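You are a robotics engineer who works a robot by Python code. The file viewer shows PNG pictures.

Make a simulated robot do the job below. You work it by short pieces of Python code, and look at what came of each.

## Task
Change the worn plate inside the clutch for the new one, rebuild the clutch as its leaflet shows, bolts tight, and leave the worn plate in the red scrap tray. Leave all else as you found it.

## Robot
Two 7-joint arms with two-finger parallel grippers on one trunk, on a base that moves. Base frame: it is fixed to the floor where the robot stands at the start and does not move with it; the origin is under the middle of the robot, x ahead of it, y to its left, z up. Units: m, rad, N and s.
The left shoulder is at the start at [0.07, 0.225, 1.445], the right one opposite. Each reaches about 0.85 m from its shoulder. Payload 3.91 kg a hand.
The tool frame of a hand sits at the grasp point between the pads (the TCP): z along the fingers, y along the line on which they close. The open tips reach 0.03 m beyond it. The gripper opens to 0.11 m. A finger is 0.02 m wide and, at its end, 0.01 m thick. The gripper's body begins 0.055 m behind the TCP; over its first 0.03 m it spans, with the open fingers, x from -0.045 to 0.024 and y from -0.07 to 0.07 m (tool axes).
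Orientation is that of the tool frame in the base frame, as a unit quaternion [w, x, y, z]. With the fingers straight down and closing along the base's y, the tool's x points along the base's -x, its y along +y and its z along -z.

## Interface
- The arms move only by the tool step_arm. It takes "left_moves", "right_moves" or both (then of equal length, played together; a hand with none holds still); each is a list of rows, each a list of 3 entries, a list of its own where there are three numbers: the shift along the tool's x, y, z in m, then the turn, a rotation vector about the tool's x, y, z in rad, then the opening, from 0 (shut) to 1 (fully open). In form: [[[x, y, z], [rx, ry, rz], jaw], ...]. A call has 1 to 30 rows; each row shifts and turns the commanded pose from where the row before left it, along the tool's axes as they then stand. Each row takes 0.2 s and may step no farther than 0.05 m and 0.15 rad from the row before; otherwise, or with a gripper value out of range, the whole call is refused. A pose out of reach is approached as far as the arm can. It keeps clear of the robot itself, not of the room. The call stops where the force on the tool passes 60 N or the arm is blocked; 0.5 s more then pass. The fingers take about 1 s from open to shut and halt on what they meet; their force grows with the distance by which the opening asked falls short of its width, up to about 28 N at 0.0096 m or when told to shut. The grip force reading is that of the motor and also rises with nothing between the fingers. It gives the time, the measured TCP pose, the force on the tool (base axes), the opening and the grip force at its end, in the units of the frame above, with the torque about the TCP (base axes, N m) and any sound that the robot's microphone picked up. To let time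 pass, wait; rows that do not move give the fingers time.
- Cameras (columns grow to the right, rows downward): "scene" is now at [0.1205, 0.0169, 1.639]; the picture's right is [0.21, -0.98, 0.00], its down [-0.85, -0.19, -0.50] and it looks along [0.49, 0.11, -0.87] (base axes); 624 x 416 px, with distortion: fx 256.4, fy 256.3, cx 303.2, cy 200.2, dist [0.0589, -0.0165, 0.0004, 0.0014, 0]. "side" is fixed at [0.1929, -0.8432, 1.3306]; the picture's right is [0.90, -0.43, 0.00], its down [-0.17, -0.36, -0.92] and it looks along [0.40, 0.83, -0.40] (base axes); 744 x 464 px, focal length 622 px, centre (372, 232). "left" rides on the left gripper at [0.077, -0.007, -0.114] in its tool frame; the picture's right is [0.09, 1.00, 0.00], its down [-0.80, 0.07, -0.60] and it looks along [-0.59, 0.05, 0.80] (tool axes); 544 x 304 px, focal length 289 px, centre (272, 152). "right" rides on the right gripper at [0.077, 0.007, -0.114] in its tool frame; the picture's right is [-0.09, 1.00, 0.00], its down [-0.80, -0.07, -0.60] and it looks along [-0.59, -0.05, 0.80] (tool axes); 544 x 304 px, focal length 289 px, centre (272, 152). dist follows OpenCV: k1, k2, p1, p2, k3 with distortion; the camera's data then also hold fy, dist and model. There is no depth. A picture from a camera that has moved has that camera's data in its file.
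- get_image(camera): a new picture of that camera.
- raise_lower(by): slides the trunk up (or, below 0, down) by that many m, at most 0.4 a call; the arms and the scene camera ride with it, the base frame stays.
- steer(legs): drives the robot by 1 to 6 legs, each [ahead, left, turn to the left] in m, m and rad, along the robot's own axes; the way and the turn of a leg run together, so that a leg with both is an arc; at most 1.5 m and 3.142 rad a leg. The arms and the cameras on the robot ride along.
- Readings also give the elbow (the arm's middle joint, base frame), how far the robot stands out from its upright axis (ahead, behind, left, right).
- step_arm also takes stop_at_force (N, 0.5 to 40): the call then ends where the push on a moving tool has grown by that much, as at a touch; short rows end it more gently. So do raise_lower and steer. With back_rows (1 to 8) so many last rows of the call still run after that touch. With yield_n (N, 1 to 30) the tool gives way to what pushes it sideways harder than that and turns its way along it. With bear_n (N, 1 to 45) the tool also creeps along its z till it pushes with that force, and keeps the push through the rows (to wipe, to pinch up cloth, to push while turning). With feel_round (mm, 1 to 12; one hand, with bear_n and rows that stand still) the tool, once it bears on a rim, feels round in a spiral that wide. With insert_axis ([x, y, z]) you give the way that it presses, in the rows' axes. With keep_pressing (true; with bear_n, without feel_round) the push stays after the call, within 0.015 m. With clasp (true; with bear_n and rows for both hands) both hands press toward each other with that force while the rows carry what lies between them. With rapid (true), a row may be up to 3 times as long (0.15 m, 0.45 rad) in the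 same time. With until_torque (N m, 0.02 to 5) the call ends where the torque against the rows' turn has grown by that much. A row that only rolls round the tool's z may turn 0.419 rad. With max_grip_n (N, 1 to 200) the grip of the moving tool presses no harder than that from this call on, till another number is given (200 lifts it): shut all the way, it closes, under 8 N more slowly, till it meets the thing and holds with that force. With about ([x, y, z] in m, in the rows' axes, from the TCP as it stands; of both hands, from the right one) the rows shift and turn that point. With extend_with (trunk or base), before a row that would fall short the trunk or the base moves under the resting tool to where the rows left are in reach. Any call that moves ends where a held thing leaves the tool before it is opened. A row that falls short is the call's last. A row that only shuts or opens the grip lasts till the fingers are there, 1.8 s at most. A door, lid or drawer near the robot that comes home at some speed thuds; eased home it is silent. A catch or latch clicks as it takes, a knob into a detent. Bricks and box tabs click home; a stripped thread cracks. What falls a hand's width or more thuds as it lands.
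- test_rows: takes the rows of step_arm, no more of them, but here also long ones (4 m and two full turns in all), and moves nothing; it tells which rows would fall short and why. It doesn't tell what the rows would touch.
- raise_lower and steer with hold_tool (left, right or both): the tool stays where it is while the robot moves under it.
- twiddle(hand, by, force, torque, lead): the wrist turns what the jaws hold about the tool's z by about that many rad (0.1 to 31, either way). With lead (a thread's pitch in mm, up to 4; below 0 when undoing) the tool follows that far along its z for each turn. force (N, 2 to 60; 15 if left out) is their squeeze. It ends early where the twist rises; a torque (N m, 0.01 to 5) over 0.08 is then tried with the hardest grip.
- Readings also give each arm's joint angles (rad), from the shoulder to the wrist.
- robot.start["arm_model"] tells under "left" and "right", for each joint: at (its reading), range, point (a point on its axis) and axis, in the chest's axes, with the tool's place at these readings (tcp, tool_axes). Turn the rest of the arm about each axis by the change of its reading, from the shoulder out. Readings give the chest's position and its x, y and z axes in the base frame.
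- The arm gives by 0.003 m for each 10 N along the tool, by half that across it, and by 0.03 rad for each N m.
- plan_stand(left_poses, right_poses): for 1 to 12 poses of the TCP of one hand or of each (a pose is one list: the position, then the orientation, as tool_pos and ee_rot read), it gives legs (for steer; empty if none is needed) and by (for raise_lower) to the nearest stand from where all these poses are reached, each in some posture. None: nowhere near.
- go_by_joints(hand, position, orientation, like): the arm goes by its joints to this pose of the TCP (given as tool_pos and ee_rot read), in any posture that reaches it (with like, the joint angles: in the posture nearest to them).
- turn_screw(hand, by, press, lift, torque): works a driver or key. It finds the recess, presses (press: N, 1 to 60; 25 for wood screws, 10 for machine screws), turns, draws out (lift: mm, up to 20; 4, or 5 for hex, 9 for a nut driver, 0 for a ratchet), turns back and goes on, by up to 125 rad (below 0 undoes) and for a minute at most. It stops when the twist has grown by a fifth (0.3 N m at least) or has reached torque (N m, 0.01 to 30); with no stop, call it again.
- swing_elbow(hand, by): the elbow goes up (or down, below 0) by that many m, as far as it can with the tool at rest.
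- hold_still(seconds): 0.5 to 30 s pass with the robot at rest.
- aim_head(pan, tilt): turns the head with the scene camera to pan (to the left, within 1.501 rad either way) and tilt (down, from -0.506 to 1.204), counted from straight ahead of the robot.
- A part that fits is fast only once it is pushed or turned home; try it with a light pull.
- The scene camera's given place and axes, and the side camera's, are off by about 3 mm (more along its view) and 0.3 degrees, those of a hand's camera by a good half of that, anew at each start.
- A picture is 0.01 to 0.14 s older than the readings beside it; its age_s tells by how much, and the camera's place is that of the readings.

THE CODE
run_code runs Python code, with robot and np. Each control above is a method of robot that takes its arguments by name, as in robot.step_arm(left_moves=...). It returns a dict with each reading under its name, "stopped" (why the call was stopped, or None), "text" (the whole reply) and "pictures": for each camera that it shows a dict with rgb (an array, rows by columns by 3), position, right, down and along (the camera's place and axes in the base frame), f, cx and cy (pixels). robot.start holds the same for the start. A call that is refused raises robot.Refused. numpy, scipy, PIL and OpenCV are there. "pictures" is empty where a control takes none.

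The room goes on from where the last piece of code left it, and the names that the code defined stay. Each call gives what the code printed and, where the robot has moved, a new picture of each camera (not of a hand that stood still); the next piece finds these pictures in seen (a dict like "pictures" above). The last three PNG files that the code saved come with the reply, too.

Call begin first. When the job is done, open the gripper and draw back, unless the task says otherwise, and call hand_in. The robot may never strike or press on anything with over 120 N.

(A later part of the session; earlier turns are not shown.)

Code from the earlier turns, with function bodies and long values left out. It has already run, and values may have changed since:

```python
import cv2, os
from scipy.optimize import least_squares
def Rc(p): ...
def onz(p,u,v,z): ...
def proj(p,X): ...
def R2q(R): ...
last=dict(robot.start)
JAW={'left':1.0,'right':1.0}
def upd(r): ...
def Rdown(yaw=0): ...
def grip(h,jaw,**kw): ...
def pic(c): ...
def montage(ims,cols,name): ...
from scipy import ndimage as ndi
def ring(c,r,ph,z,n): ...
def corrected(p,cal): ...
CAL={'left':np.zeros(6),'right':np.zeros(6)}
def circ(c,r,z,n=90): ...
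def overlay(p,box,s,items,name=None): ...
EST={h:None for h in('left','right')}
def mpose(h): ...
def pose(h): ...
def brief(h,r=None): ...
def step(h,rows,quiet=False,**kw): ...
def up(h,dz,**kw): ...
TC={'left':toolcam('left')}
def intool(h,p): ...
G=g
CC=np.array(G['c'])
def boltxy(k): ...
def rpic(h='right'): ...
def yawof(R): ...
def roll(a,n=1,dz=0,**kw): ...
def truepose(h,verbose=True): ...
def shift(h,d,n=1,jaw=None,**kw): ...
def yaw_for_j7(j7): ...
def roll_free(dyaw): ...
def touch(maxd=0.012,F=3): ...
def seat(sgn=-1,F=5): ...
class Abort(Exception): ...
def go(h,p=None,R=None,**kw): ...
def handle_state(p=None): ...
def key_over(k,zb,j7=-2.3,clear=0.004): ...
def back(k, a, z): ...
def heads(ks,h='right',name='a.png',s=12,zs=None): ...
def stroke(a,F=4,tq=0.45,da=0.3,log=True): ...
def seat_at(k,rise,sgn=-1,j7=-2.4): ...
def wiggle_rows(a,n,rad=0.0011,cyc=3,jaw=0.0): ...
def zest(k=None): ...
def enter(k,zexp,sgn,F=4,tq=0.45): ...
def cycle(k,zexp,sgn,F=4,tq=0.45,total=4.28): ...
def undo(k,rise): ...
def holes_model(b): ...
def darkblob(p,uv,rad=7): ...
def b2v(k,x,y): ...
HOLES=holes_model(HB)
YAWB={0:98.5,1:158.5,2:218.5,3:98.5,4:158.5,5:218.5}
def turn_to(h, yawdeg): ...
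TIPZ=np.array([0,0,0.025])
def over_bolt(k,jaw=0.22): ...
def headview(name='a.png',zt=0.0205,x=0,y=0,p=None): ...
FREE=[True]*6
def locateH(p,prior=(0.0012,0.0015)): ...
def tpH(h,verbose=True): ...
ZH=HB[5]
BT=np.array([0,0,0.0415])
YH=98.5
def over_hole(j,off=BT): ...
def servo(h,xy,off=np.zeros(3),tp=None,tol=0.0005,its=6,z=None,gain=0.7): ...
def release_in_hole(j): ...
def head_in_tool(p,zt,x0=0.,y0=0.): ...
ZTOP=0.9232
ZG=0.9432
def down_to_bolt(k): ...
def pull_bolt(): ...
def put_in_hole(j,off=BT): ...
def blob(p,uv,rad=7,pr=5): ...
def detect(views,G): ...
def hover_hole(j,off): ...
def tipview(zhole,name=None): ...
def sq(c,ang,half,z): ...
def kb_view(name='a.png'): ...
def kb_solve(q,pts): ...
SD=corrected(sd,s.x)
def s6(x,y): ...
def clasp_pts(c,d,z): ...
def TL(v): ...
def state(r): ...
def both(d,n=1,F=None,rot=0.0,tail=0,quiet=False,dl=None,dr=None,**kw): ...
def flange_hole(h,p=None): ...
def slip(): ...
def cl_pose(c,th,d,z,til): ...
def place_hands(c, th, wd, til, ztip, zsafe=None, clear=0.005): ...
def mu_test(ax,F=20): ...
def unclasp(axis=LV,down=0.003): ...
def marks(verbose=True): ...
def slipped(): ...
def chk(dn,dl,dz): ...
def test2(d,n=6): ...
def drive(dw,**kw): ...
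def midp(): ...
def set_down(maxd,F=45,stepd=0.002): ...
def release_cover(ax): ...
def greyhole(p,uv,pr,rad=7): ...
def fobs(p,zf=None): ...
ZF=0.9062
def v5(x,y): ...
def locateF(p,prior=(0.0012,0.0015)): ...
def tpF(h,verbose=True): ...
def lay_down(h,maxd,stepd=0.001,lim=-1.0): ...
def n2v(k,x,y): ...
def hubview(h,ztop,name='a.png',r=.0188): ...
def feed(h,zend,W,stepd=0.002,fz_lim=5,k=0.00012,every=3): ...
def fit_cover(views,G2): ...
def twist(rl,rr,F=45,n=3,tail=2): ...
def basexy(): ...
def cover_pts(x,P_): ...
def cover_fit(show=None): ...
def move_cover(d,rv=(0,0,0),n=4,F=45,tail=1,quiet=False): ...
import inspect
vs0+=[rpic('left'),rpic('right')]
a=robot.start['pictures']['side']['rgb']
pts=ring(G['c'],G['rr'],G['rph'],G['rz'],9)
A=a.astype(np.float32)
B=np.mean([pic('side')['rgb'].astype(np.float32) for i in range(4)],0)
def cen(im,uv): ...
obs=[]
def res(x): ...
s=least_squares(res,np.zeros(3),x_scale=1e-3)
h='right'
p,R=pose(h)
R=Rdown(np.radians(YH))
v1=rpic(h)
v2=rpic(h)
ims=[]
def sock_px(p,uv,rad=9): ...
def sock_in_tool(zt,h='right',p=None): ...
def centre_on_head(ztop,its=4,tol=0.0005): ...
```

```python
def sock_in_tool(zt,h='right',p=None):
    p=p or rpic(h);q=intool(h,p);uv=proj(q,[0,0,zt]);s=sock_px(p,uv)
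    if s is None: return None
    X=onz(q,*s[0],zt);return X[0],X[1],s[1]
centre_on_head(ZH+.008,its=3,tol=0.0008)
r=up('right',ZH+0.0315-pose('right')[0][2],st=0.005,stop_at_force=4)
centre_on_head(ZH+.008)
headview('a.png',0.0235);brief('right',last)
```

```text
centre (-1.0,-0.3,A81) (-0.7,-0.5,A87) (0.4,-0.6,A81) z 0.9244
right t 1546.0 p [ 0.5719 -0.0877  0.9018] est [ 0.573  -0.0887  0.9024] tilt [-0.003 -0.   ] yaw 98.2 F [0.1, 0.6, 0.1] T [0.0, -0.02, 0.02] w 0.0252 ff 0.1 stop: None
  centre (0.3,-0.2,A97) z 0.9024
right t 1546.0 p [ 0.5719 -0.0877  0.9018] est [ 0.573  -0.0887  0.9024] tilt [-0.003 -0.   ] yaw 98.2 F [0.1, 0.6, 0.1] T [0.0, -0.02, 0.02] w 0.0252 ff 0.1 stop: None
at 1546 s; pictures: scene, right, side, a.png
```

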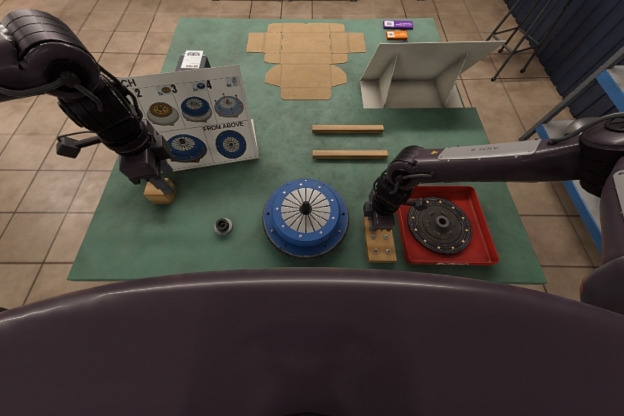

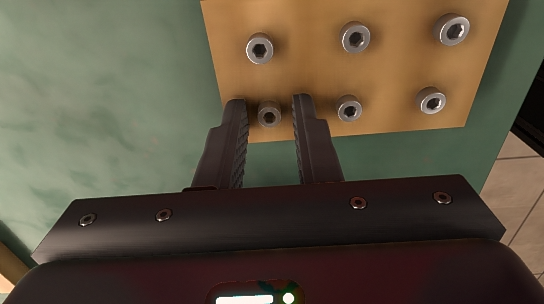

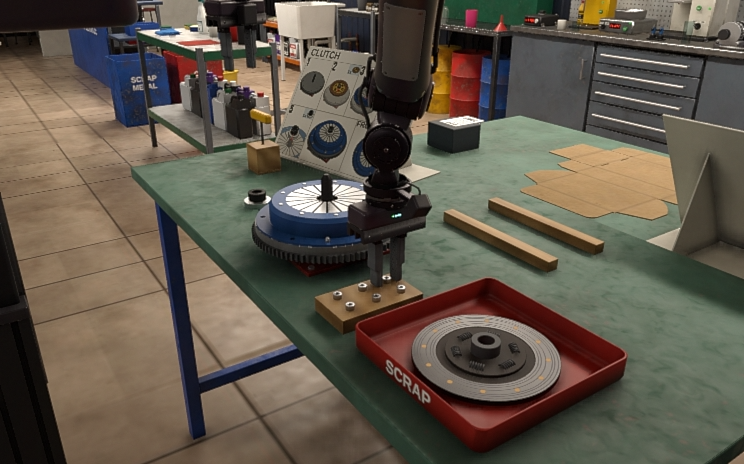

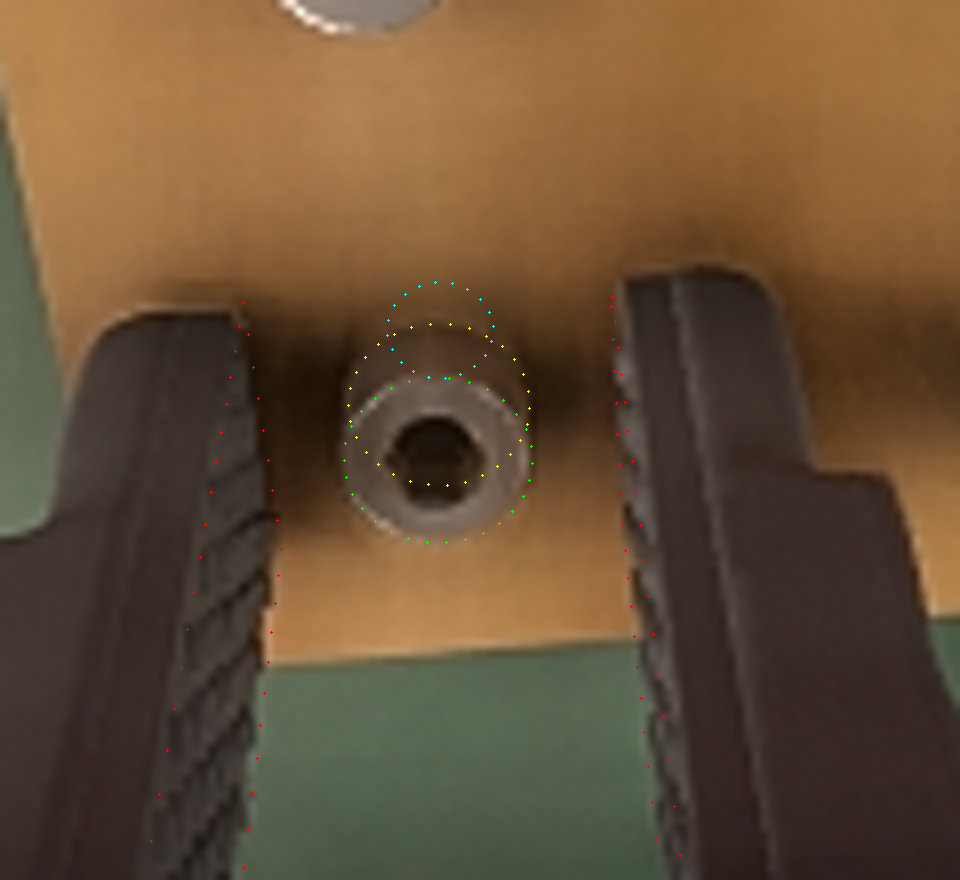

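```python
BZT=0.0235;BT2=np.array([0,0,BZT+.0215]);ZFL=0.9103
def take_bolt(j):
    grip('right',0.0,max_grip_n=14,quiet=True)
    wd=last['right_gripper_width']
    if not 0.0110<wd<0.014: raise Abort('grip %s'%wd)
    r=up('right',0.006,st=0.002,stop_at_force=4,quiet=True)
    if r['stopped']: raise Abort('held')
    r=up('right',0.025,st=0.005,stop_at_force=4,quiet=True)
    if r['stopped']: raise Abort('held')
    FREE[j]=True
    s=sock_in_tool(BZT);print('  taken',j,'width',wd,'socket',None if s is None else (round(s[0]*1e3,1),round(s[1]*1e3,1)))
    return s
def flange_view(k,name=None):
    t,R,n,w=truepose('right',False);uv=proj(w,t+R@BT2).astype(int)
    T=lambda P:t+P@R.T
    return overlay(w,(uv[0]-35,uv[1]-30,uv[0]+35,uv[1]+40),9,[circ(boltxy(k),.0045,ZFL,30),T(circ([0,0],.004,BT2[2],20)),T(circ([0,0],.0065,BZT,30))],name)
def hover_flange(k,off):
    h='right';p,R=pose(h)
    go(h,[p[0],p[1],1.045],Rdown(yawof(R)))
    go(h,np.r_[boltxy(k),1.045],Rdown(yawof(R)));turn_to(h,YAWB[k]);R=Rdown(np.radians(YAWB[k]))
    go(h,np.r_[boltxy(k),1.045],R);go(h,np.r_[boltxy(k),1.0],R)
    servo(h,boltxy(k),off,tol=0.001,its=3)
    up(h,ZFL+off[2]+0.016-pose(h)[0][2],st=0.012,quiet=True)
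    servo(h,boltxy(k),off,tol=0.0007,its=3)
s=take_bolt(4);o1=headview(None,BZT)
hover_flange(3,BT2)
o2=flange_view(3)
montage([o1[150:780,150:780],o2],2,'a.png')
brief('right',last)
```

```text
taken 4 width 0.0125 socket None
  servo right 1:[ 0.  -0.8  0. ] z 0.9989
  servo right 0:[ 0.2 -0.9  0. ] z 0.9727
right t 1555.1 p [0.5763 0.0046 0.9743] est [0.576  0.0046 0.9722] tilt [-0.002  0.001] yaw 98.8 F [-0.2, 0.4, -0.9] T [0.01, 0.03, 0.0] w 0.0125 ff 14.8 stop: None
at 1555 s; pictures: scene, right, side, a.png
```

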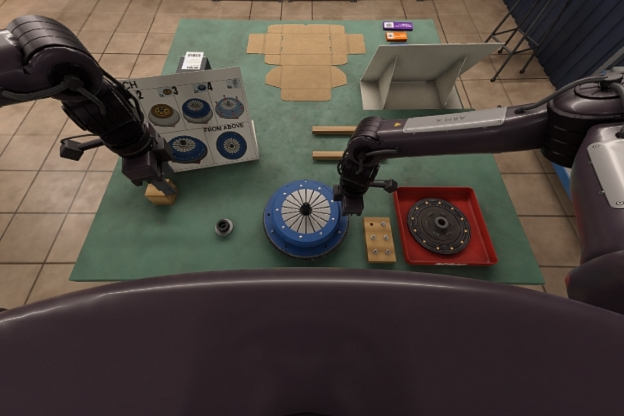

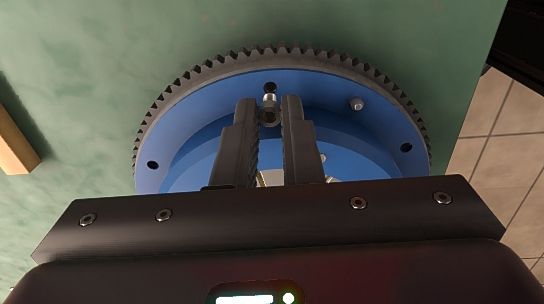

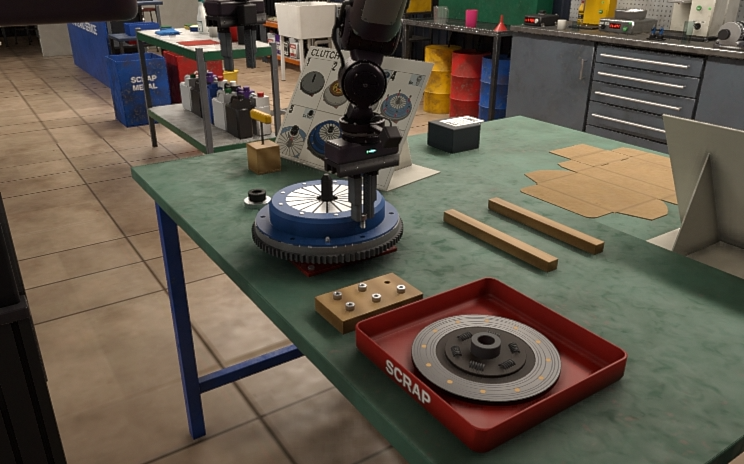

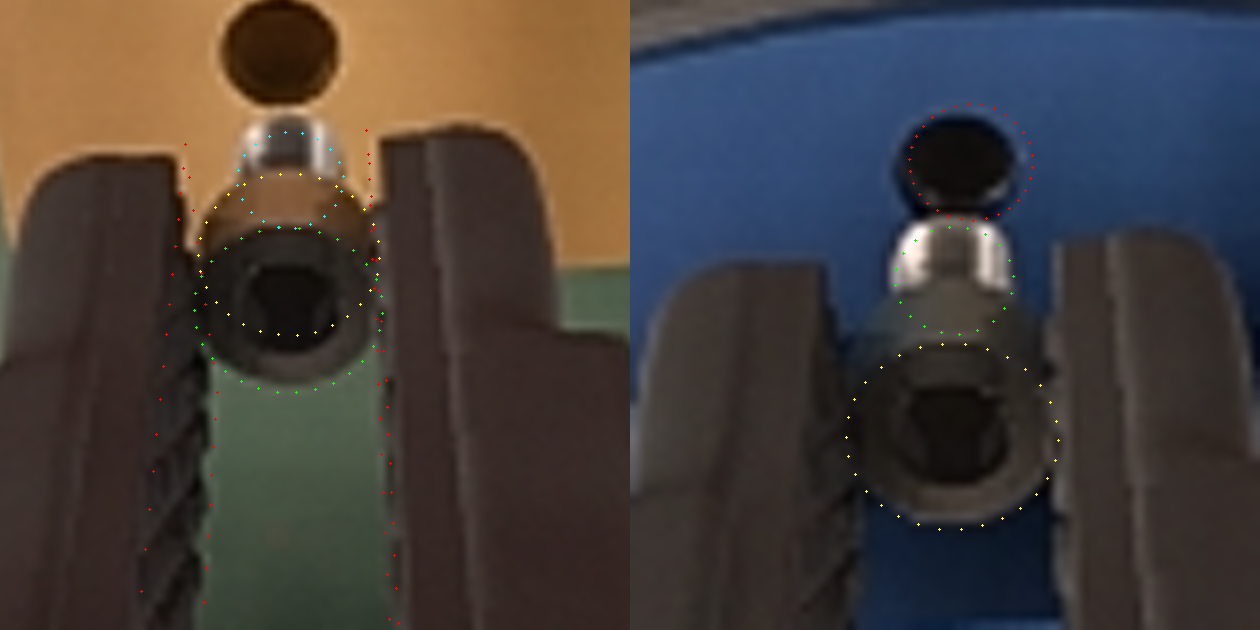

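```python
FILLED=[False]*6
def hole_px(p,vc,k):
    X=np.r_[boltxy(k),ZFL];P=proj(vc,circ(X[:2],.0045,ZFL,24));uv=P.mean(0)
    if not(8<uv[1]<172 and 12<uv[0]<532): return None
    a=cv2.contourArea(P.astype(np.float32));S=6;m=int(np.sqrt(a/np.pi)+7)
    u0,v0=int(uv[0])-m,int(uv[1])-m
    if v0<0 or u0<0: return None
    im=p['rgb'][v0:v0+2*m+1,u0:u0+2*m+1].astype(np.float32)
    b=cv2.resize(im[...,2]-im[...,0],None,fx=S,fy=S,interpolation=cv2.INTER_CUBIC)
    hi=np.percentile(b,70)
    if hi<20: return None
    mk=b<0.55*hi;lab,n=ndi.label(mk);c=((uv-[u0,v0]+.5)*S-.5).astype(int);l=lab[c[1],c[0]]
    if l==0: return None
    ys,xs=np.nonzero(ndi.binary_fill_holes(lab==l));A=len(ys)/S/S
    if ys.min()==0 or xs.min()==0 or ys.max()==b.shape[0]-1 or xs.max()==b.shape[1]-1: return None
    return np.array([(xs.mean()+.5)/S-.5+u0,(ys.mean()+.5)/S-.5+v0])-(uv-proj(vc,X)),A/a
p=rpic();vc=corrected(p,CAL['right'])
for k in range(6):
    o=hole_px(p,vc,k);print(k,None if o is None else ((o[0]-proj(vc,np.r_[boltxy(k),ZFL])).round(2),round(o[1],2)))
t,R=mpose('right');sd=dict(SD);sd['rgb']=pic('side')['rgb']
T=lambda P:t+P@R.T
o=overlay(sd,(335,195,395,250),14,[circ(boltxy(3),.0045,ZFL,20),T(circ([0,0],.004,BT2[2],16)),T(circ([0,0],.0065,BZT,20)),T(circ([0,0],.0065,BZT+.008,20))],'a.png')
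```

```text
0 None
1 None
2 (array([-0.39,  0.39]), 0.99)
3 None
4 (array([0.81, 0.63]), 0.79)
5 None
at 1555 s; pictures: a.png
```

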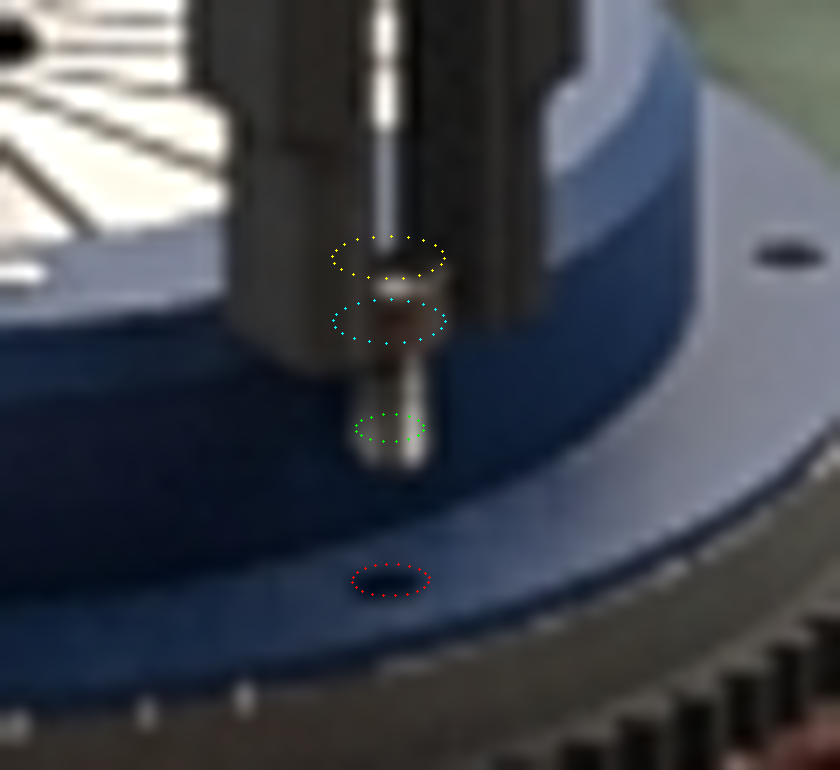

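```python
RF=0.128
def rim_obs(p,vc,rf=None):
    rf=rf or RF;im=p['rgb'].astype(np.float32);b=im[...,2]-im[...,0];ob=[]
    for a in np.radians(np.arange(0,360,3)):
        e=np.array([np.cos(a),np.sin(a),0]);P=np.r_[CC,0]+rf*e
        z=ZF if (vc['position']-P)@e>0 else ZFL;P=P+[0,0,z];uv=proj(vc,P)
        if not(8<uv[1]<165 and 10<uv[0]<534) or (P-vc['position'])@vc['along']<0.05: continue
        tg=proj(vc,P+0.001*np.array([-e[1],e[0],0]))-uv;nn=np.array([tg[1],-tg[0]])/np.hypot(*tg)
        if nn@(proj(vc,P+0.001*e)-uv)<0: nn=-nn
        ss=np.arange(-7,7.01,.25);pr=ndi.map_coordinates(b,[uv[1]+ss*nn[1],uv[0]+ss*nn[0]],order=1)
        hi=np.median(pr[:10]);lo=np.median(pr[-8:])
        if hi<25 or lo>5 or lo<-30: continue
        th=lo+0.4*(hi-lo);i=np.nonzero(pr>th)[0].max()
        if i>=len(ss)-1: continue
        s=ss[i]+.25*(pr[i]-th)/(pr[i]-pr[i+1]);ob.append((e,z,uv+s*nn,nn))
    return ob
def locateC(p,free_r=False,prior=(0.0012,0.0015)):
    vc=corrected(p,CAL[p['hand']]);w=vc
    for it in range(2):
        rv=[o for o in detect([p],G) if o[1]=='r'];pts=ring(G['c'],G['rr'],G['rph'],G['rz'],9)
        hs=[(k,hole_px(p,w,k)) for k in range(6) if not FILLED[k]];hs=[(k,o[0]) for k,o in hs if o and 0.72<o[1]<1.2]
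        rim=rim_obs(p,w)
        def res(d):
            w=corrected(vc,d[:6]);rf=RF+d[6]
            o=[(proj(w,pts[j])-b)/0.2 for _,_,j,b in rv]+[(proj(w,np.r_[boltxy(k),ZFL])-c)/0.4 for k,c in hs]
            rr=[]
            if rim:
                UV=np.atleast_2d(proj(w,np.array([np.r_[CC,z]+rf*e for e,z,_,_ in rim])));rr=[(u-c)@nn/0.6 for u,(_,_,c,nn) in zip(UV,rim)]
            return np.r_[np.ravel(o),rr,d[:6]/np.array([prior[0]]*3+[prior[1]]*3),d[6]/(0.01 if free_r else 1e-5)]
        s=least_squares(res,np.zeros(7),loss='soft_l1',x_scale=1e-3);w=corrected(vc,s.x[:6])
    return w,(len(rv),len(hs),len(rim)),s
for v in vs0[2:]+[p]:
    w,n,s=locateC(v,True);print(v['hand'],n,(s.x*1000).round(2),'cost %.1f'%s.cost)
overlay(w,(120,30,440,190),4,[circ(CC,RF+s.x[6],ZF,120),circ(CC,RF+s.x[6],ZFL,120),np.vstack([circ(boltxy(k),.0045,ZFL,14) for k in range(6)])],'a.png');
```

```text
left (4, 2, 41) [-0.06  0.56 -0.6   0.07  0.66  0.7  -2.33] cost 6.2
right (4, 2, 40) [ 0.58  0.08  0.81 -0.15 -1.44  1.46 -2.45] cost 6.5
left (4, 2, 35) [ 0.9  -0.41 -0.51  0.53  0.61  1.67 -2.35] cost 7.2
right (4, 2, 38) [ 1.32  0.52  0.21 -0.03 -1.58  2.46 -2.39] cost 7.2
left (6, 2, 48) [-0.69 -0.72 -1.41  0.14 -0.06  1.81 -2.27] cost 11.7
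right (5, 2, 47) [ 1.23  0.85  0.82  0.35 -3.2   1.76 -2.44] cost 8.6
right (0, 2, 45) [-0.24 -0.67 -0.68 -0.14 -0.28  0.32 -2.22] cost 2.9
at 1555 s; pictures: a.png
```

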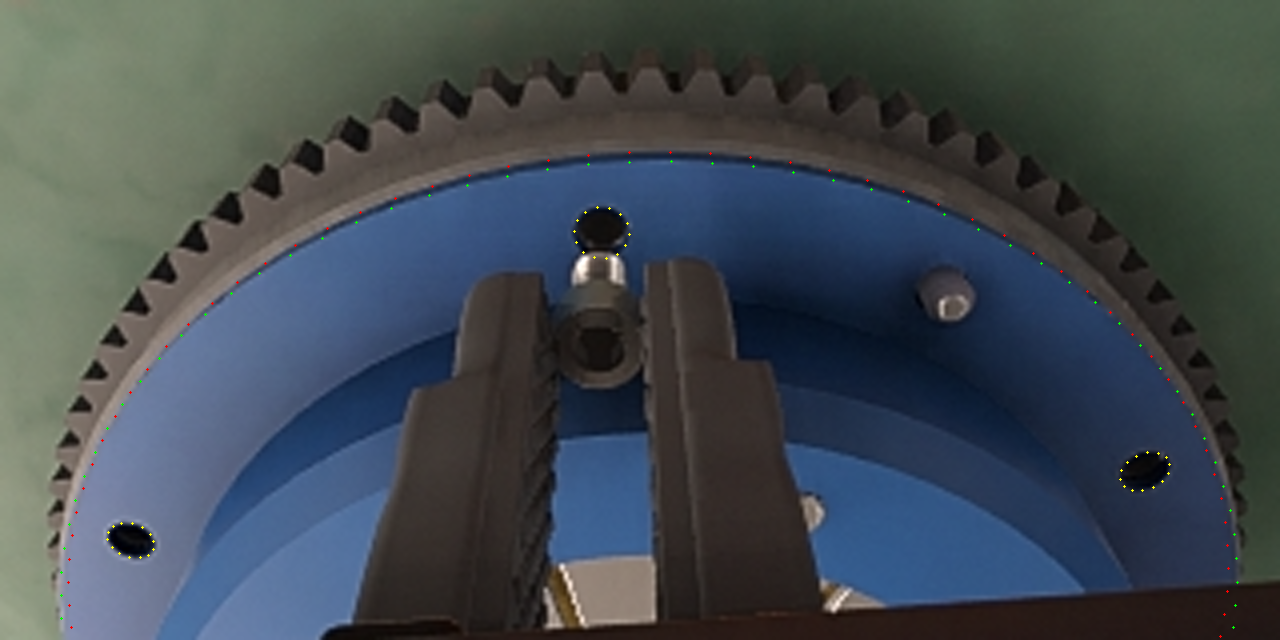

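```python
RF=0.12565;BT2=np.array([0,0,0.046])
def tpC(h,verbose=True):
    p=rpic(h);w,n,s=locateC(p);R=Rc(w)@Rc(TC[h]).T;t=w['position']-R@TC[h]['position']
    if verbose: print('  trueC',n,t,R[:2,2].round(4),'cost %.1f'%s.cost)
    return t,R,(n[0]+n[1]+n[2]//15),w
def flange_view(k,name=None):
    t,R,n,w=tpC('right',False);uv=proj(w,t+R@BT2).astype(int)
    T=lambda P:t+P@R.T
    return overlay(w,(uv[0]-25,uv[1]-22,uv[0]+25,uv[1]+33),9,[circ(boltxy(k),.0045,ZFL,30),T(circ([0,0],.004,BT2[2],20)),T(circ([0,0],.0065,BZT,30))],name)
h='right';k=3
servo(h,boltxy(k),BT2,tpC,tol=0.0007,its=3)
up(h,ZFL+BT2[2]+0.0035-pose(h)[0][2],st=0.006,quiet=True)
servo(h,boltxy(k),BT2,tpC,tol=0.0004,its=7)
o1=flange_view(k)
r=up(h,0.9465-pose(h)[0][2],st=0.002,stop_at_force=2.5)
tpC(h);o2=flange_view(k)
montage([o1,o2],2,'a.png')
```

```text
servo right 5:[-0.2 -0.2  0. ] z 0.9726
  servo right 3:[ 0.5 -0.2  0. ] 3:[-0.9 -0.2  0. ] 3:[ 0.  -0.1  0. ] z 0.9600
right t 1558.8 p [0.5771 0.0048 0.9469] est [0.5763 0.0042 0.9466] tilt [-0.003 -0.   ] yaw 98.8 F [-0.6, 0.3, -0.6] T [0.01, 0.01, -0.01] w 0.012 ff 13.1 stop: None
  trueC (0, 0, 37) [0.5758 0.0037 0.9459] [-0.0025 -0.0012] cost 2.2
at 1559 s; pictures: scene, right, side, a.png
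```

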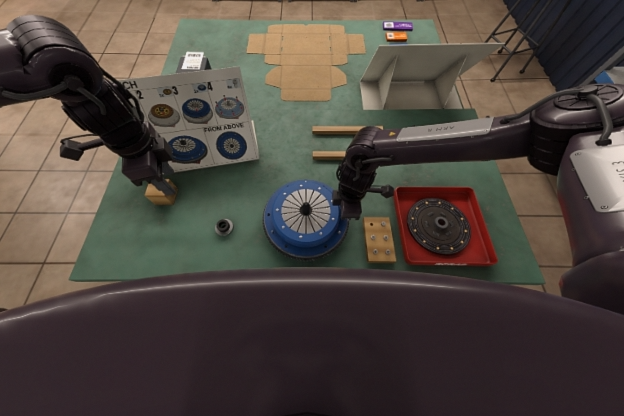

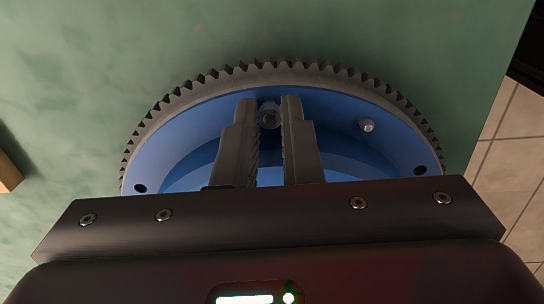

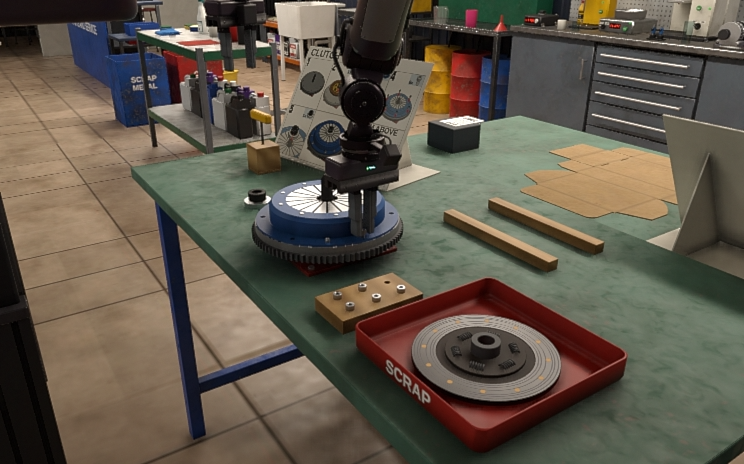

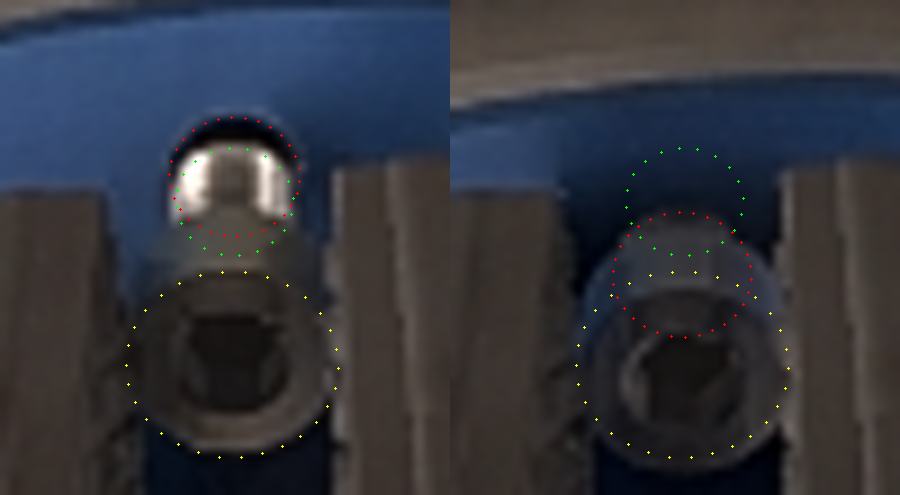

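```python
grip('right',0.22,quiet=True);FILLED[3]=True
up('right',0.035,st=0.008,quiet=True)
def stand_view(k,name=None,ztop=0.9232):
    t,R,n,w=tpC('right',False);uv=proj(w,np.r_[boltxy(k),0.918]).astype(int)
    s=sock_px(w,proj(w,np.r_[boltxy(k),ztop]))
    if s is not None: print('  bolt',k,'socket off',((onz(w,*s[0],ztop)[:2]-boltxy(k))*1000).round(1))
    return overlay(w,(uv[0]-25,uv[1]-27,uv[0]+25,uv[1]+28),9,[circ(boltxy(k),.0065,ztop,30),circ(boltxy(k),.0065,ztop-.008,30)],name)
o=stand_view(3)
sd=dict(SD);sd['rgb']=pic('side')['rgb']
o2=overlay(sd,(340,205,390,260),9,[circ(boltxy(3),.0065,0.9232,20),circ(boltxy(3),.0065,0.9152,20)])
montage([o,o2],2,'a.png')
```

```text
bolt 3 socket off [ 0.3 -0.8]
at 1561 s; pictures: scene, right, side, a.png
```

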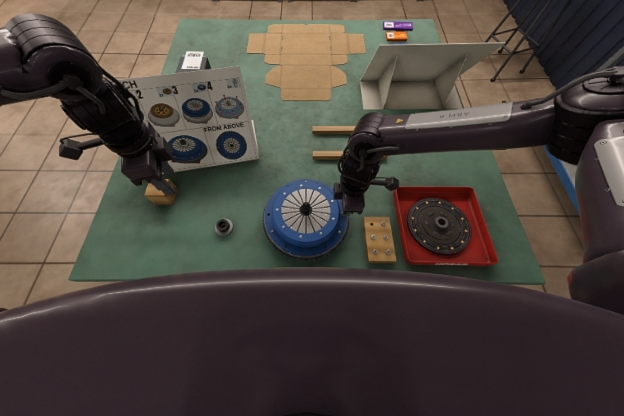

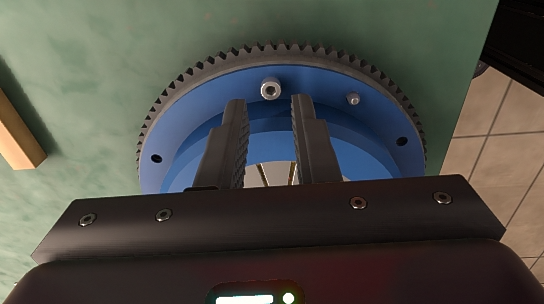

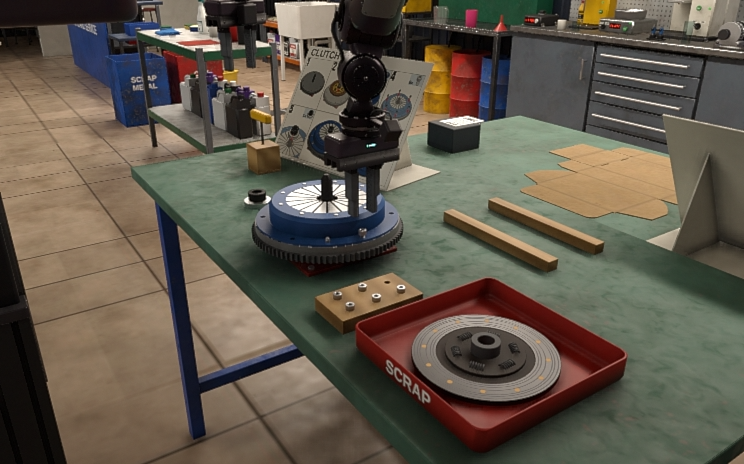

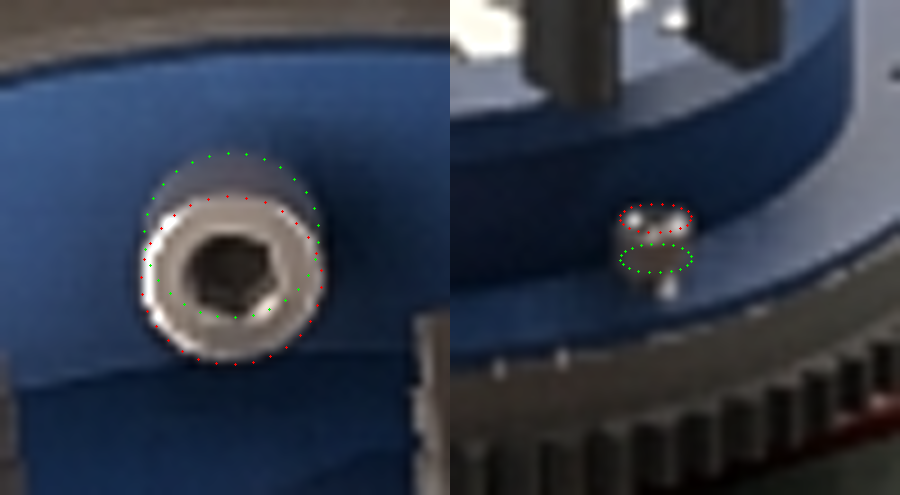

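```python
def fetch(j):
    h='right';p,R=pose(h)
    go(h,[p[0],p[1],1.045],Rdown(yawof(R)),jaw=0.23)
    go(h,np.r_[HOLES[j][:2],1.045],Rdown(yawof(R)));turn_to(h,YH);R=Rdown(np.radians(YH))
    go(h,np.r_[HOLES[j][:2],0.96],R);go(h,np.r_[HOLES[j][:2],0.925],R,st=0.012)
    centre_on_head(ZH+.008,its=3,tol=0.001)
    r=up(h,ZH+0.0318-pose(h)[0][2],st=0.005,stop_at_force=4,quiet=True)
    if r['stopped']: raise Abort('touch')
    centre_on_head(ZH+.008)
    take_bolt(j)
    return overlay(intool(h,rpic()),(245,83,295,138),9,[circ([0,0],.0065,BZT,30),circ([0,0],.004,BT2[2],20)])
def hover_flange(k,yaw):
    h='right';p,R=pose(h);off=BT2
    go(h,[p[0],p[1],1.05],Rdown(yawof(R)))
    go(h,np.r_[boltxy(k),1.05],Rdown(yawof(R)));turn_to(h,yaw);R=Rdown(np.radians(yaw))
    go(h,np.r_[boltxy(k),1.05],R);go(h,np.r_[boltxy(k),1.0],R)
    servo(h,boltxy(k),off,tpC,tol=0.001,its=3)
    up(h,ZFL+off[2]+0.016-pose(h)[0][2],st=0.012,quiet=True)
    servo(h,boltxy(k),off,tpC,tol=0.0008,its=3)
    up(h,ZFL+off[2]+0.0035-pose(h)[0][2],st=0.006,quiet=True)
    w=servo(h,boltxy(k),off,tpC,tol=0.0004,its=7)
    if w is None: raise Abort('no landmarks')
    print('  joints',last['right_joint angles'])
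    return flange_view(k)
def insert(k):
    h='right'
    r=up(h,0.9468-pose(h)[0][2],st=0.002,stop_at_force=2.5,quiet=True)
    t,R,n,w=tpC(h);print('  F',last['right_force'],'w',last['right_gripper_width'])
    if t[2]>0.9505: raise Abort('not in')
    grip(h,0.22,quiet=True);FILLED[k]=True
    up(h,0.035,st=0.008,quiet=True)
    return stand_view(k)
o1=fetch(5);o2=hover_flange(4,158.5)
montage([o1,o2],2,'a.png')
```

```text
centre (-0.6,-2.1,A81) (-0.4,-0.7,A82) z 0.9259
  centre (-1.1,-0.3,A87) (0.1,-0.3,A97) z 0.9028
  taken 5 width 0.0125 socket None
  servo right 7:[-0.3 -0.1  0. ] z 0.9994
  servo right 5:[ 0.8 -0.2  0. ] z 0.9732
  servo right 2:[ 0.5 -1.   0. ] 3:[0.4 0.3 0. ] 3:[-0.   0.7  0. ] 3:[-0.4 -0.2  0. ] 2:[-0.4 -1.   0. ] 3:[0.  0.1 0. ] z 0.9583
  joints [1.445, 0.112, -2.199, 1.101, -0.929, 0.155, 0.042]
at 1582 s; pictures: scene, right, side, a.png
```

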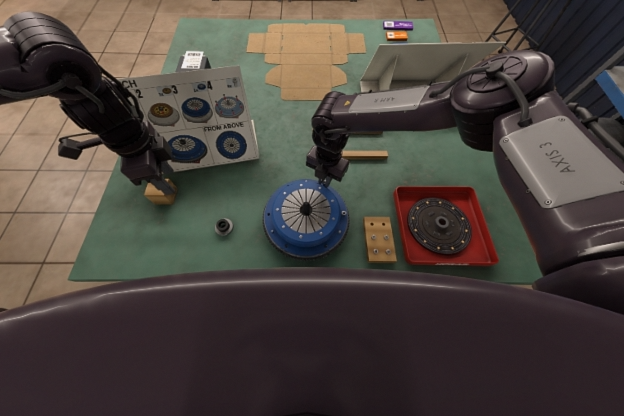

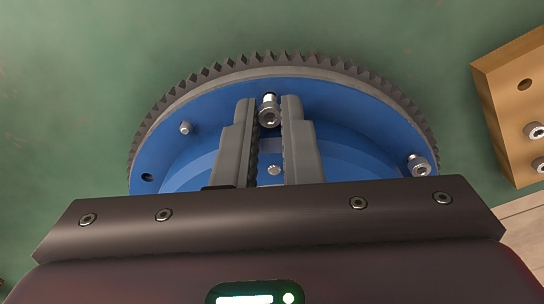

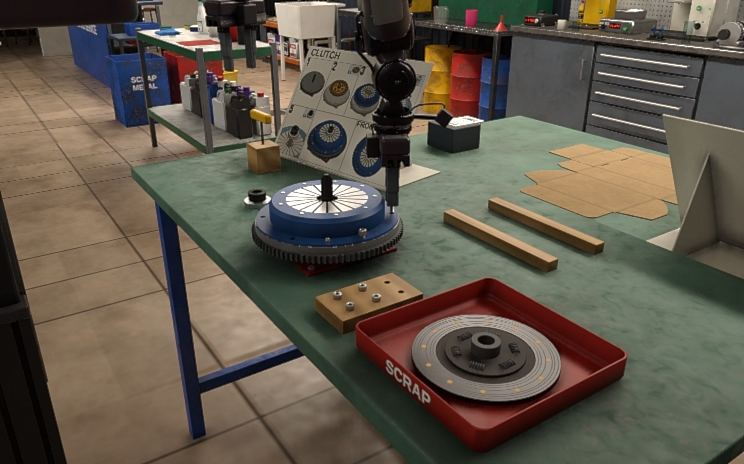

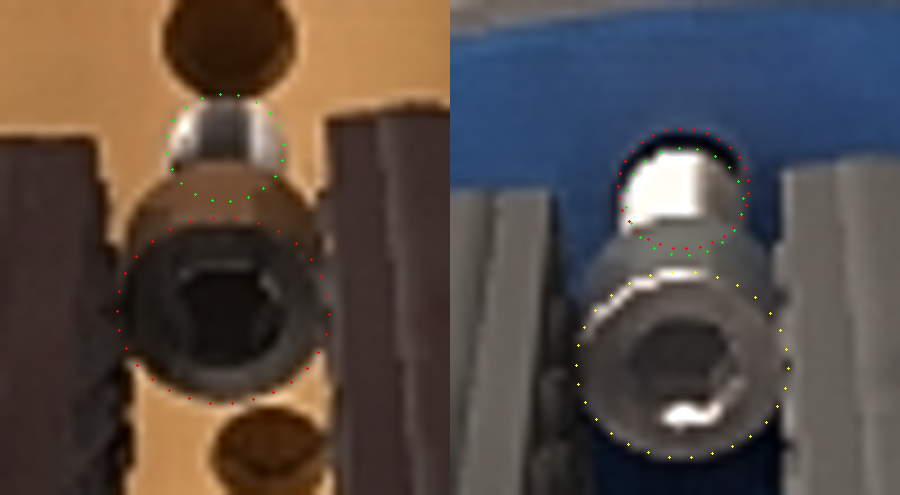

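```python
o0=insert(4)
o1=fetch(2);o2=hover_flange(5,218.5)
montage([o0,o1,o2],3,'a.png')
```

```text
trueC (0, 0, 38) [0.6652 0.0747 0.9481] [-0.0001  0.0021] cost 3.1
  F [-0.5, 0.4, 0.4] w 0.0124
  bolt 4 socket off [ 0.7 -0.5]
  centre (-1.0,-1.2,A80) (0.1,-0.5,A81) z 0.9255
  centre (-0.1,-0.0,A94) z 0.9031
  taken 2 width 0.0124 socket None
  servo right 6:[2.  1.3 0. ] 6:[-0.4 -0.7  0. ] z 0.9999
  servo right 3:[-0.5 -0.1  0. ] z 0.9725
  servo right 2:[-0.3 -0.5  0. ] 2:[-0.8  0.8  0. ] 2:[-0.5  0.5  0. ] 2:[ 0.5 -0.5  0. ] 2:[-0.7 -0.1  0. ] 2:[-0.5  0.1  0. ] 2:[0.4 0.6 0. ] z 0.9599
  joints [1.354, -0.243, -2.173, 0.719, -1.035, 0.244, -0.993]
at 1611 s; pictures: scene, right, side, a.png
```

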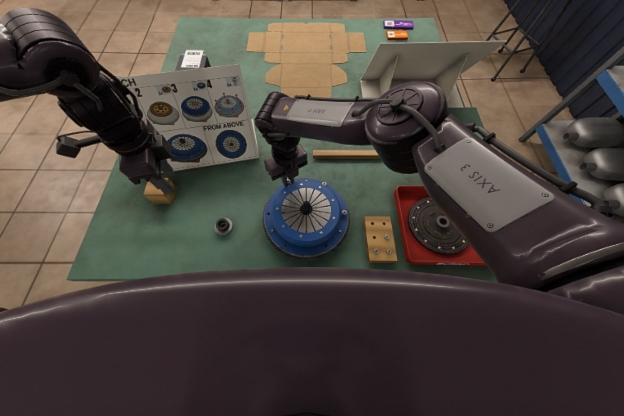

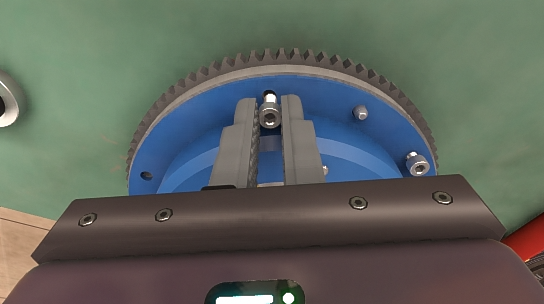

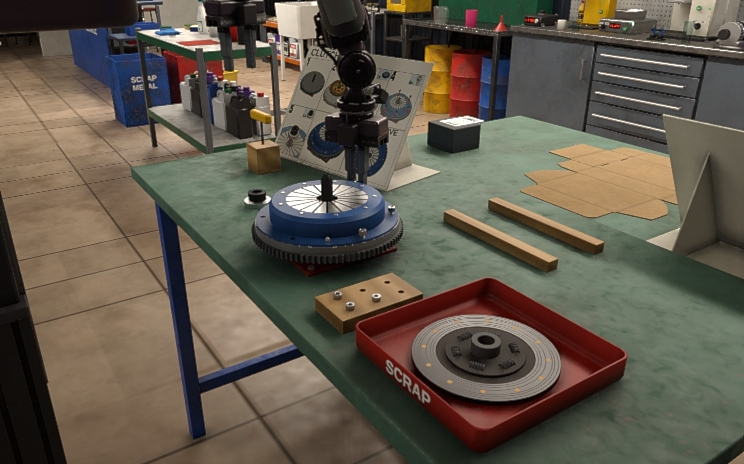

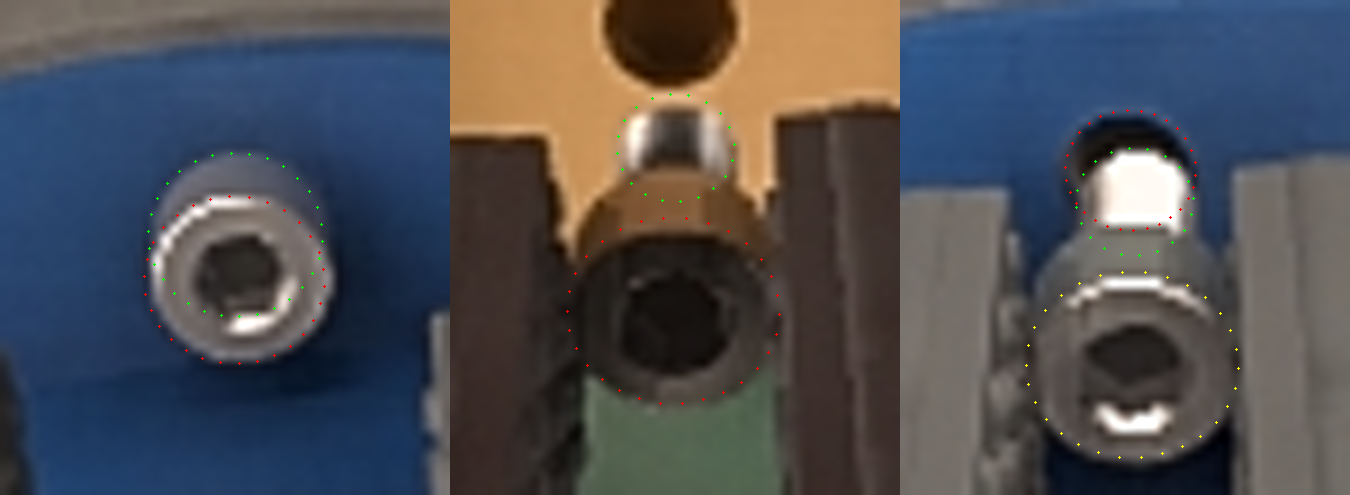

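```python
servo('right',boltxy(5),BT2+[-0.0004,0,0],tpC,tol=0.0004,its=8,gain=0.6)
o0=insert(5)
o1=fetch(3);o2=hover_flange(0,278.5)
montage([o0,o1,o2],3,'a.png')
```

```text
servo right 2:[0.7 0.8 0. ] 2:[0.7 0.1 0. ] 2:[-0.2  0.1  0. ] z 0.9604
right t 1613.6 p [0.6497 0.1889 0.9525] est [0.6497 0.1889 0.9525] tilt [0. 0.] yaw -141.5 F [0.6, 0.6, -0.1] T [0.02, 0.01, 0.02] w 0.0121 ff 13.9 stop: stopped in row 7 (right hand): the force on the tool changed by as much as was asked; the commanded pose now lies on the row's line, as far along as the tool got
right t 1613.6 p [0.6497 0.1889 0.9525] est [0.6497 0.1889 0.9525] tilt [0. 0.] yaw -141.5 F [0.6, 0.6, -0.1] T [0.02, 0.01, 0.02] w 0.0121 ff 13.9 stop: stopped in row 7 (right hand): the force on the tool changed by as much as was asked; the commanded pose now lies on the row's line, as far along as the tool got
  trueC (0, 0, 39) [0.6487 0.189  0.9522] [ 0.0024 -0.0025] cost 2.9
  F [0.6, 0.6, -0.1] w 0.0121
Traceback (most recent call last):
  File "code135", line 2, in <module>
    o0=insert(5)
  File "code133", line 29, in insert
    if t[2]>0.9505: raise Abort('not in')
                    ^^^^^^^^^^^^^^^^^^^^^
Abort: not in
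at 1614 s; pictures: scene, right, side
```

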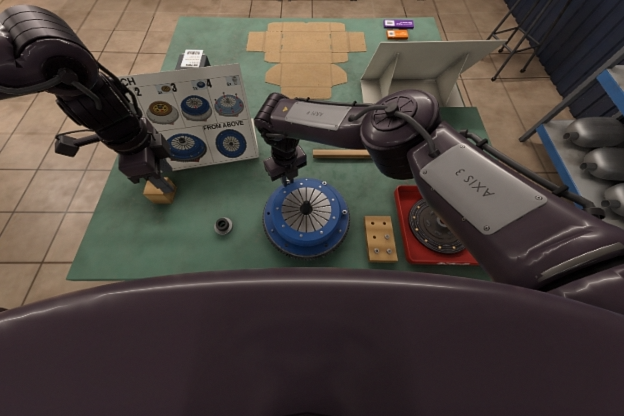

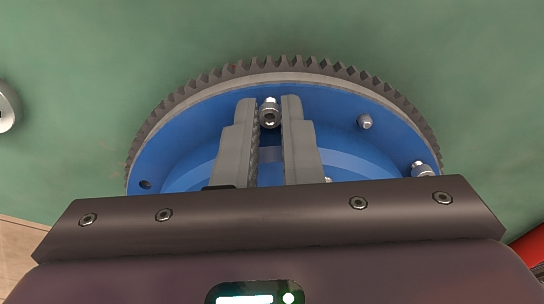

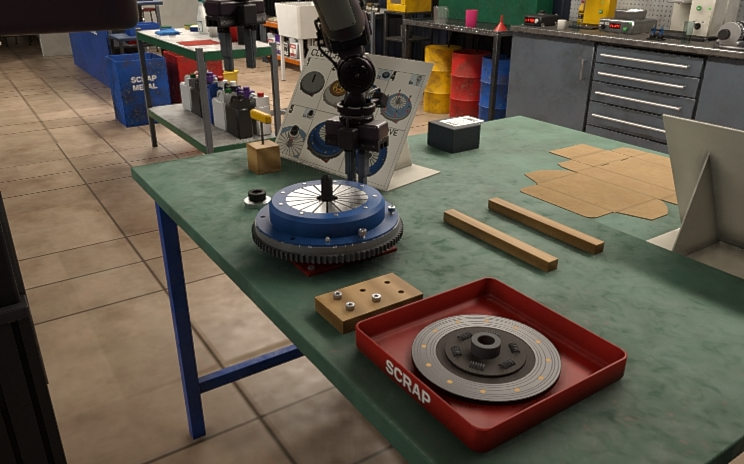

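```python
o1=flange_view(5)
servo('right',boltxy(5),np.array([0,0,0.03]),tpC,tol=0.0005,its=5,gain=0.6)
o2=flange_view(5)
r=up('right',0.9470-pose('right')[0][2],st=0.0015,stop_at_force=3)
tpC('right');o3=flange_view(5)
montage([o1,o2,o3],3,'a.png')
```

```text
servo right 2:[-0.6 -1.5  0. ] 2:[ 0.1 -0.3  0. ] z 0.9520
right t 1615.2 p [0.6491 0.1886 0.9472] est [0.6484 0.1881 0.9471] tilt [0. 0.] yaw -141.5 F [0.4, 0.0, -0.2] T [0.01, 0.01, -0.01] w 0.0121 ff 13.5 stop: None
  trueC (0, 0, 38) [0.6481 0.1876 0.9475] [ 0.0017 -0.0024] cost 3.3
at 1615 s; pictures: scene, right, side, a.png
```

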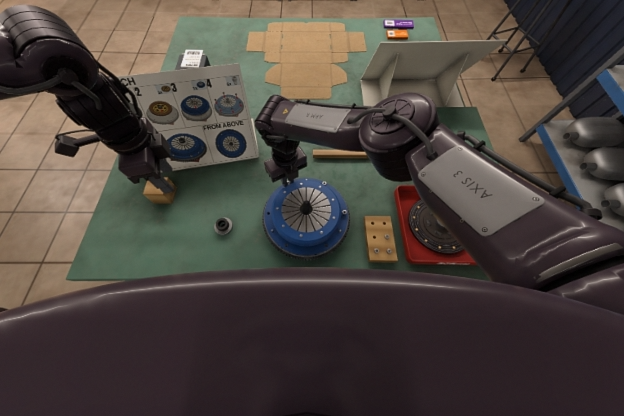

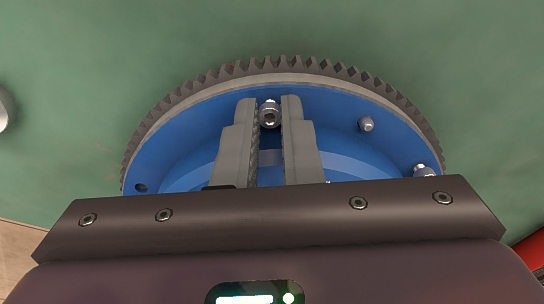

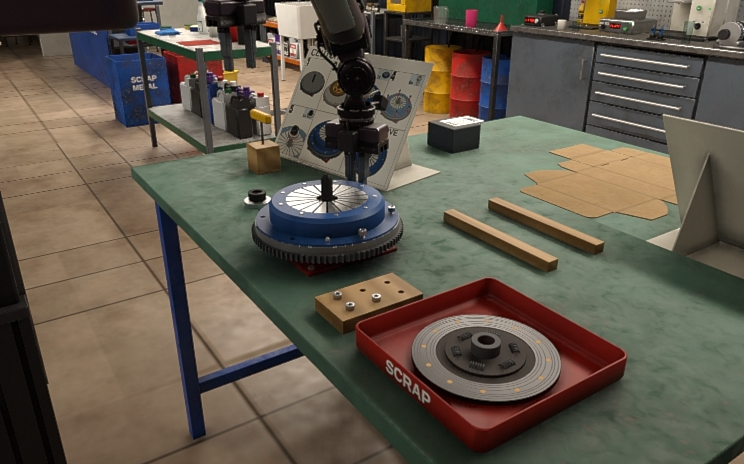

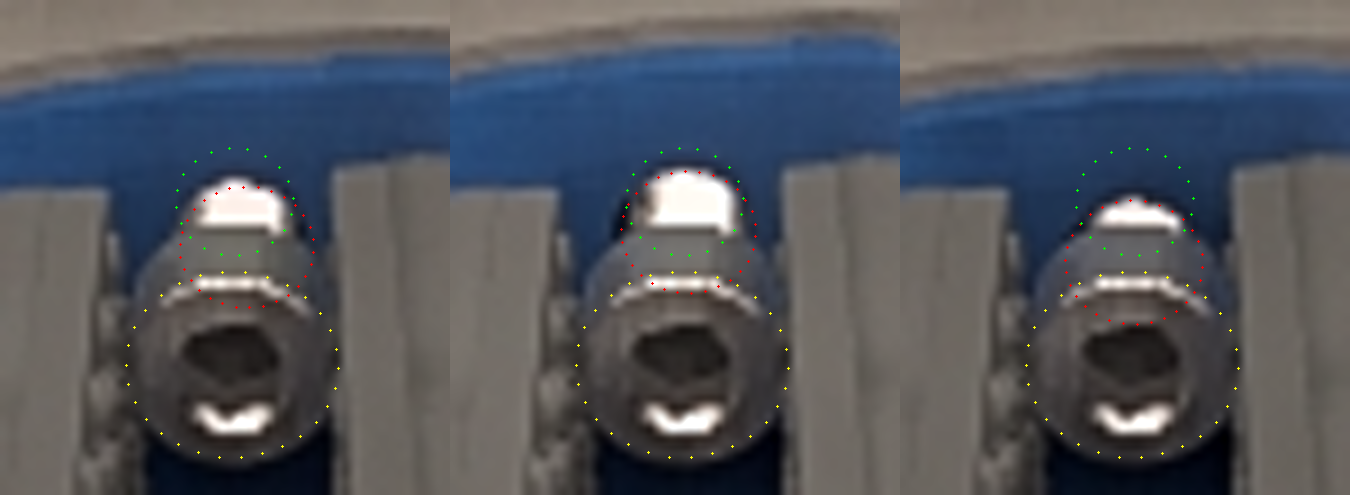

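```python
grip('right',0.22,quiet=True);FILLED[5]=True
up('right',0.035,st=0.008,quiet=True);o0=stand_view(5)
def insert(k):
    h='right'
    for att in range(3):
        r=up(h,0.9470-pose(h)[0][2],st=0.002,stop_at_force=2.5,quiet=True)
        t,R,n,w=tpC(h);print('  F',last['right_force'],'w',last['right_gripper_width'])
        if t[2]<0.9495: break
        if t[2]>0.955 or att==2: raise Abort('not in')
        servo(h,boltxy(k),np.array([0,0,0.03]),tpC,tol=0.0005,its=5,gain=0.6)
    grip(h,0.22,quiet=True);FILLED[k]=True
    up(h,0.035,st=0.008,quiet=True)
    return stand_view(k)
o1=fetch(3);o2=hover_flange(0,278.5)
montage([o0,o1,o2],3,'a.png')
```

```text
bolt 5 socket off [0.6 0.1]
  centre (0.4,-0.3,A83) z 0.9249
  centre (0.6,-0.0,A94) (0.0,-0.1,A93) z 0.9033
  taken 3 width 0.0121 socket None
  servo right 7:[0.4 1.1 0. ] 7:[0.3 0.8 0. ] z 1.0001
  servo right 4:[0.8 0.8 0. ] 4:[0.6 0.1 0. ] z 0.9731
  servo right 3:[-0.6 -0.4  0. ] 3:[ 0.1 -0.5  0. ] 3:[ 0.3 -0.4  0. ] 3:[0. 0. 0.] z 0.9594
  joints [1.365, -0.26, -2.112, 1.045, -1.045, 0.052, -1.765]
at 1644 s; pictures: scene, right, side, a.png
```

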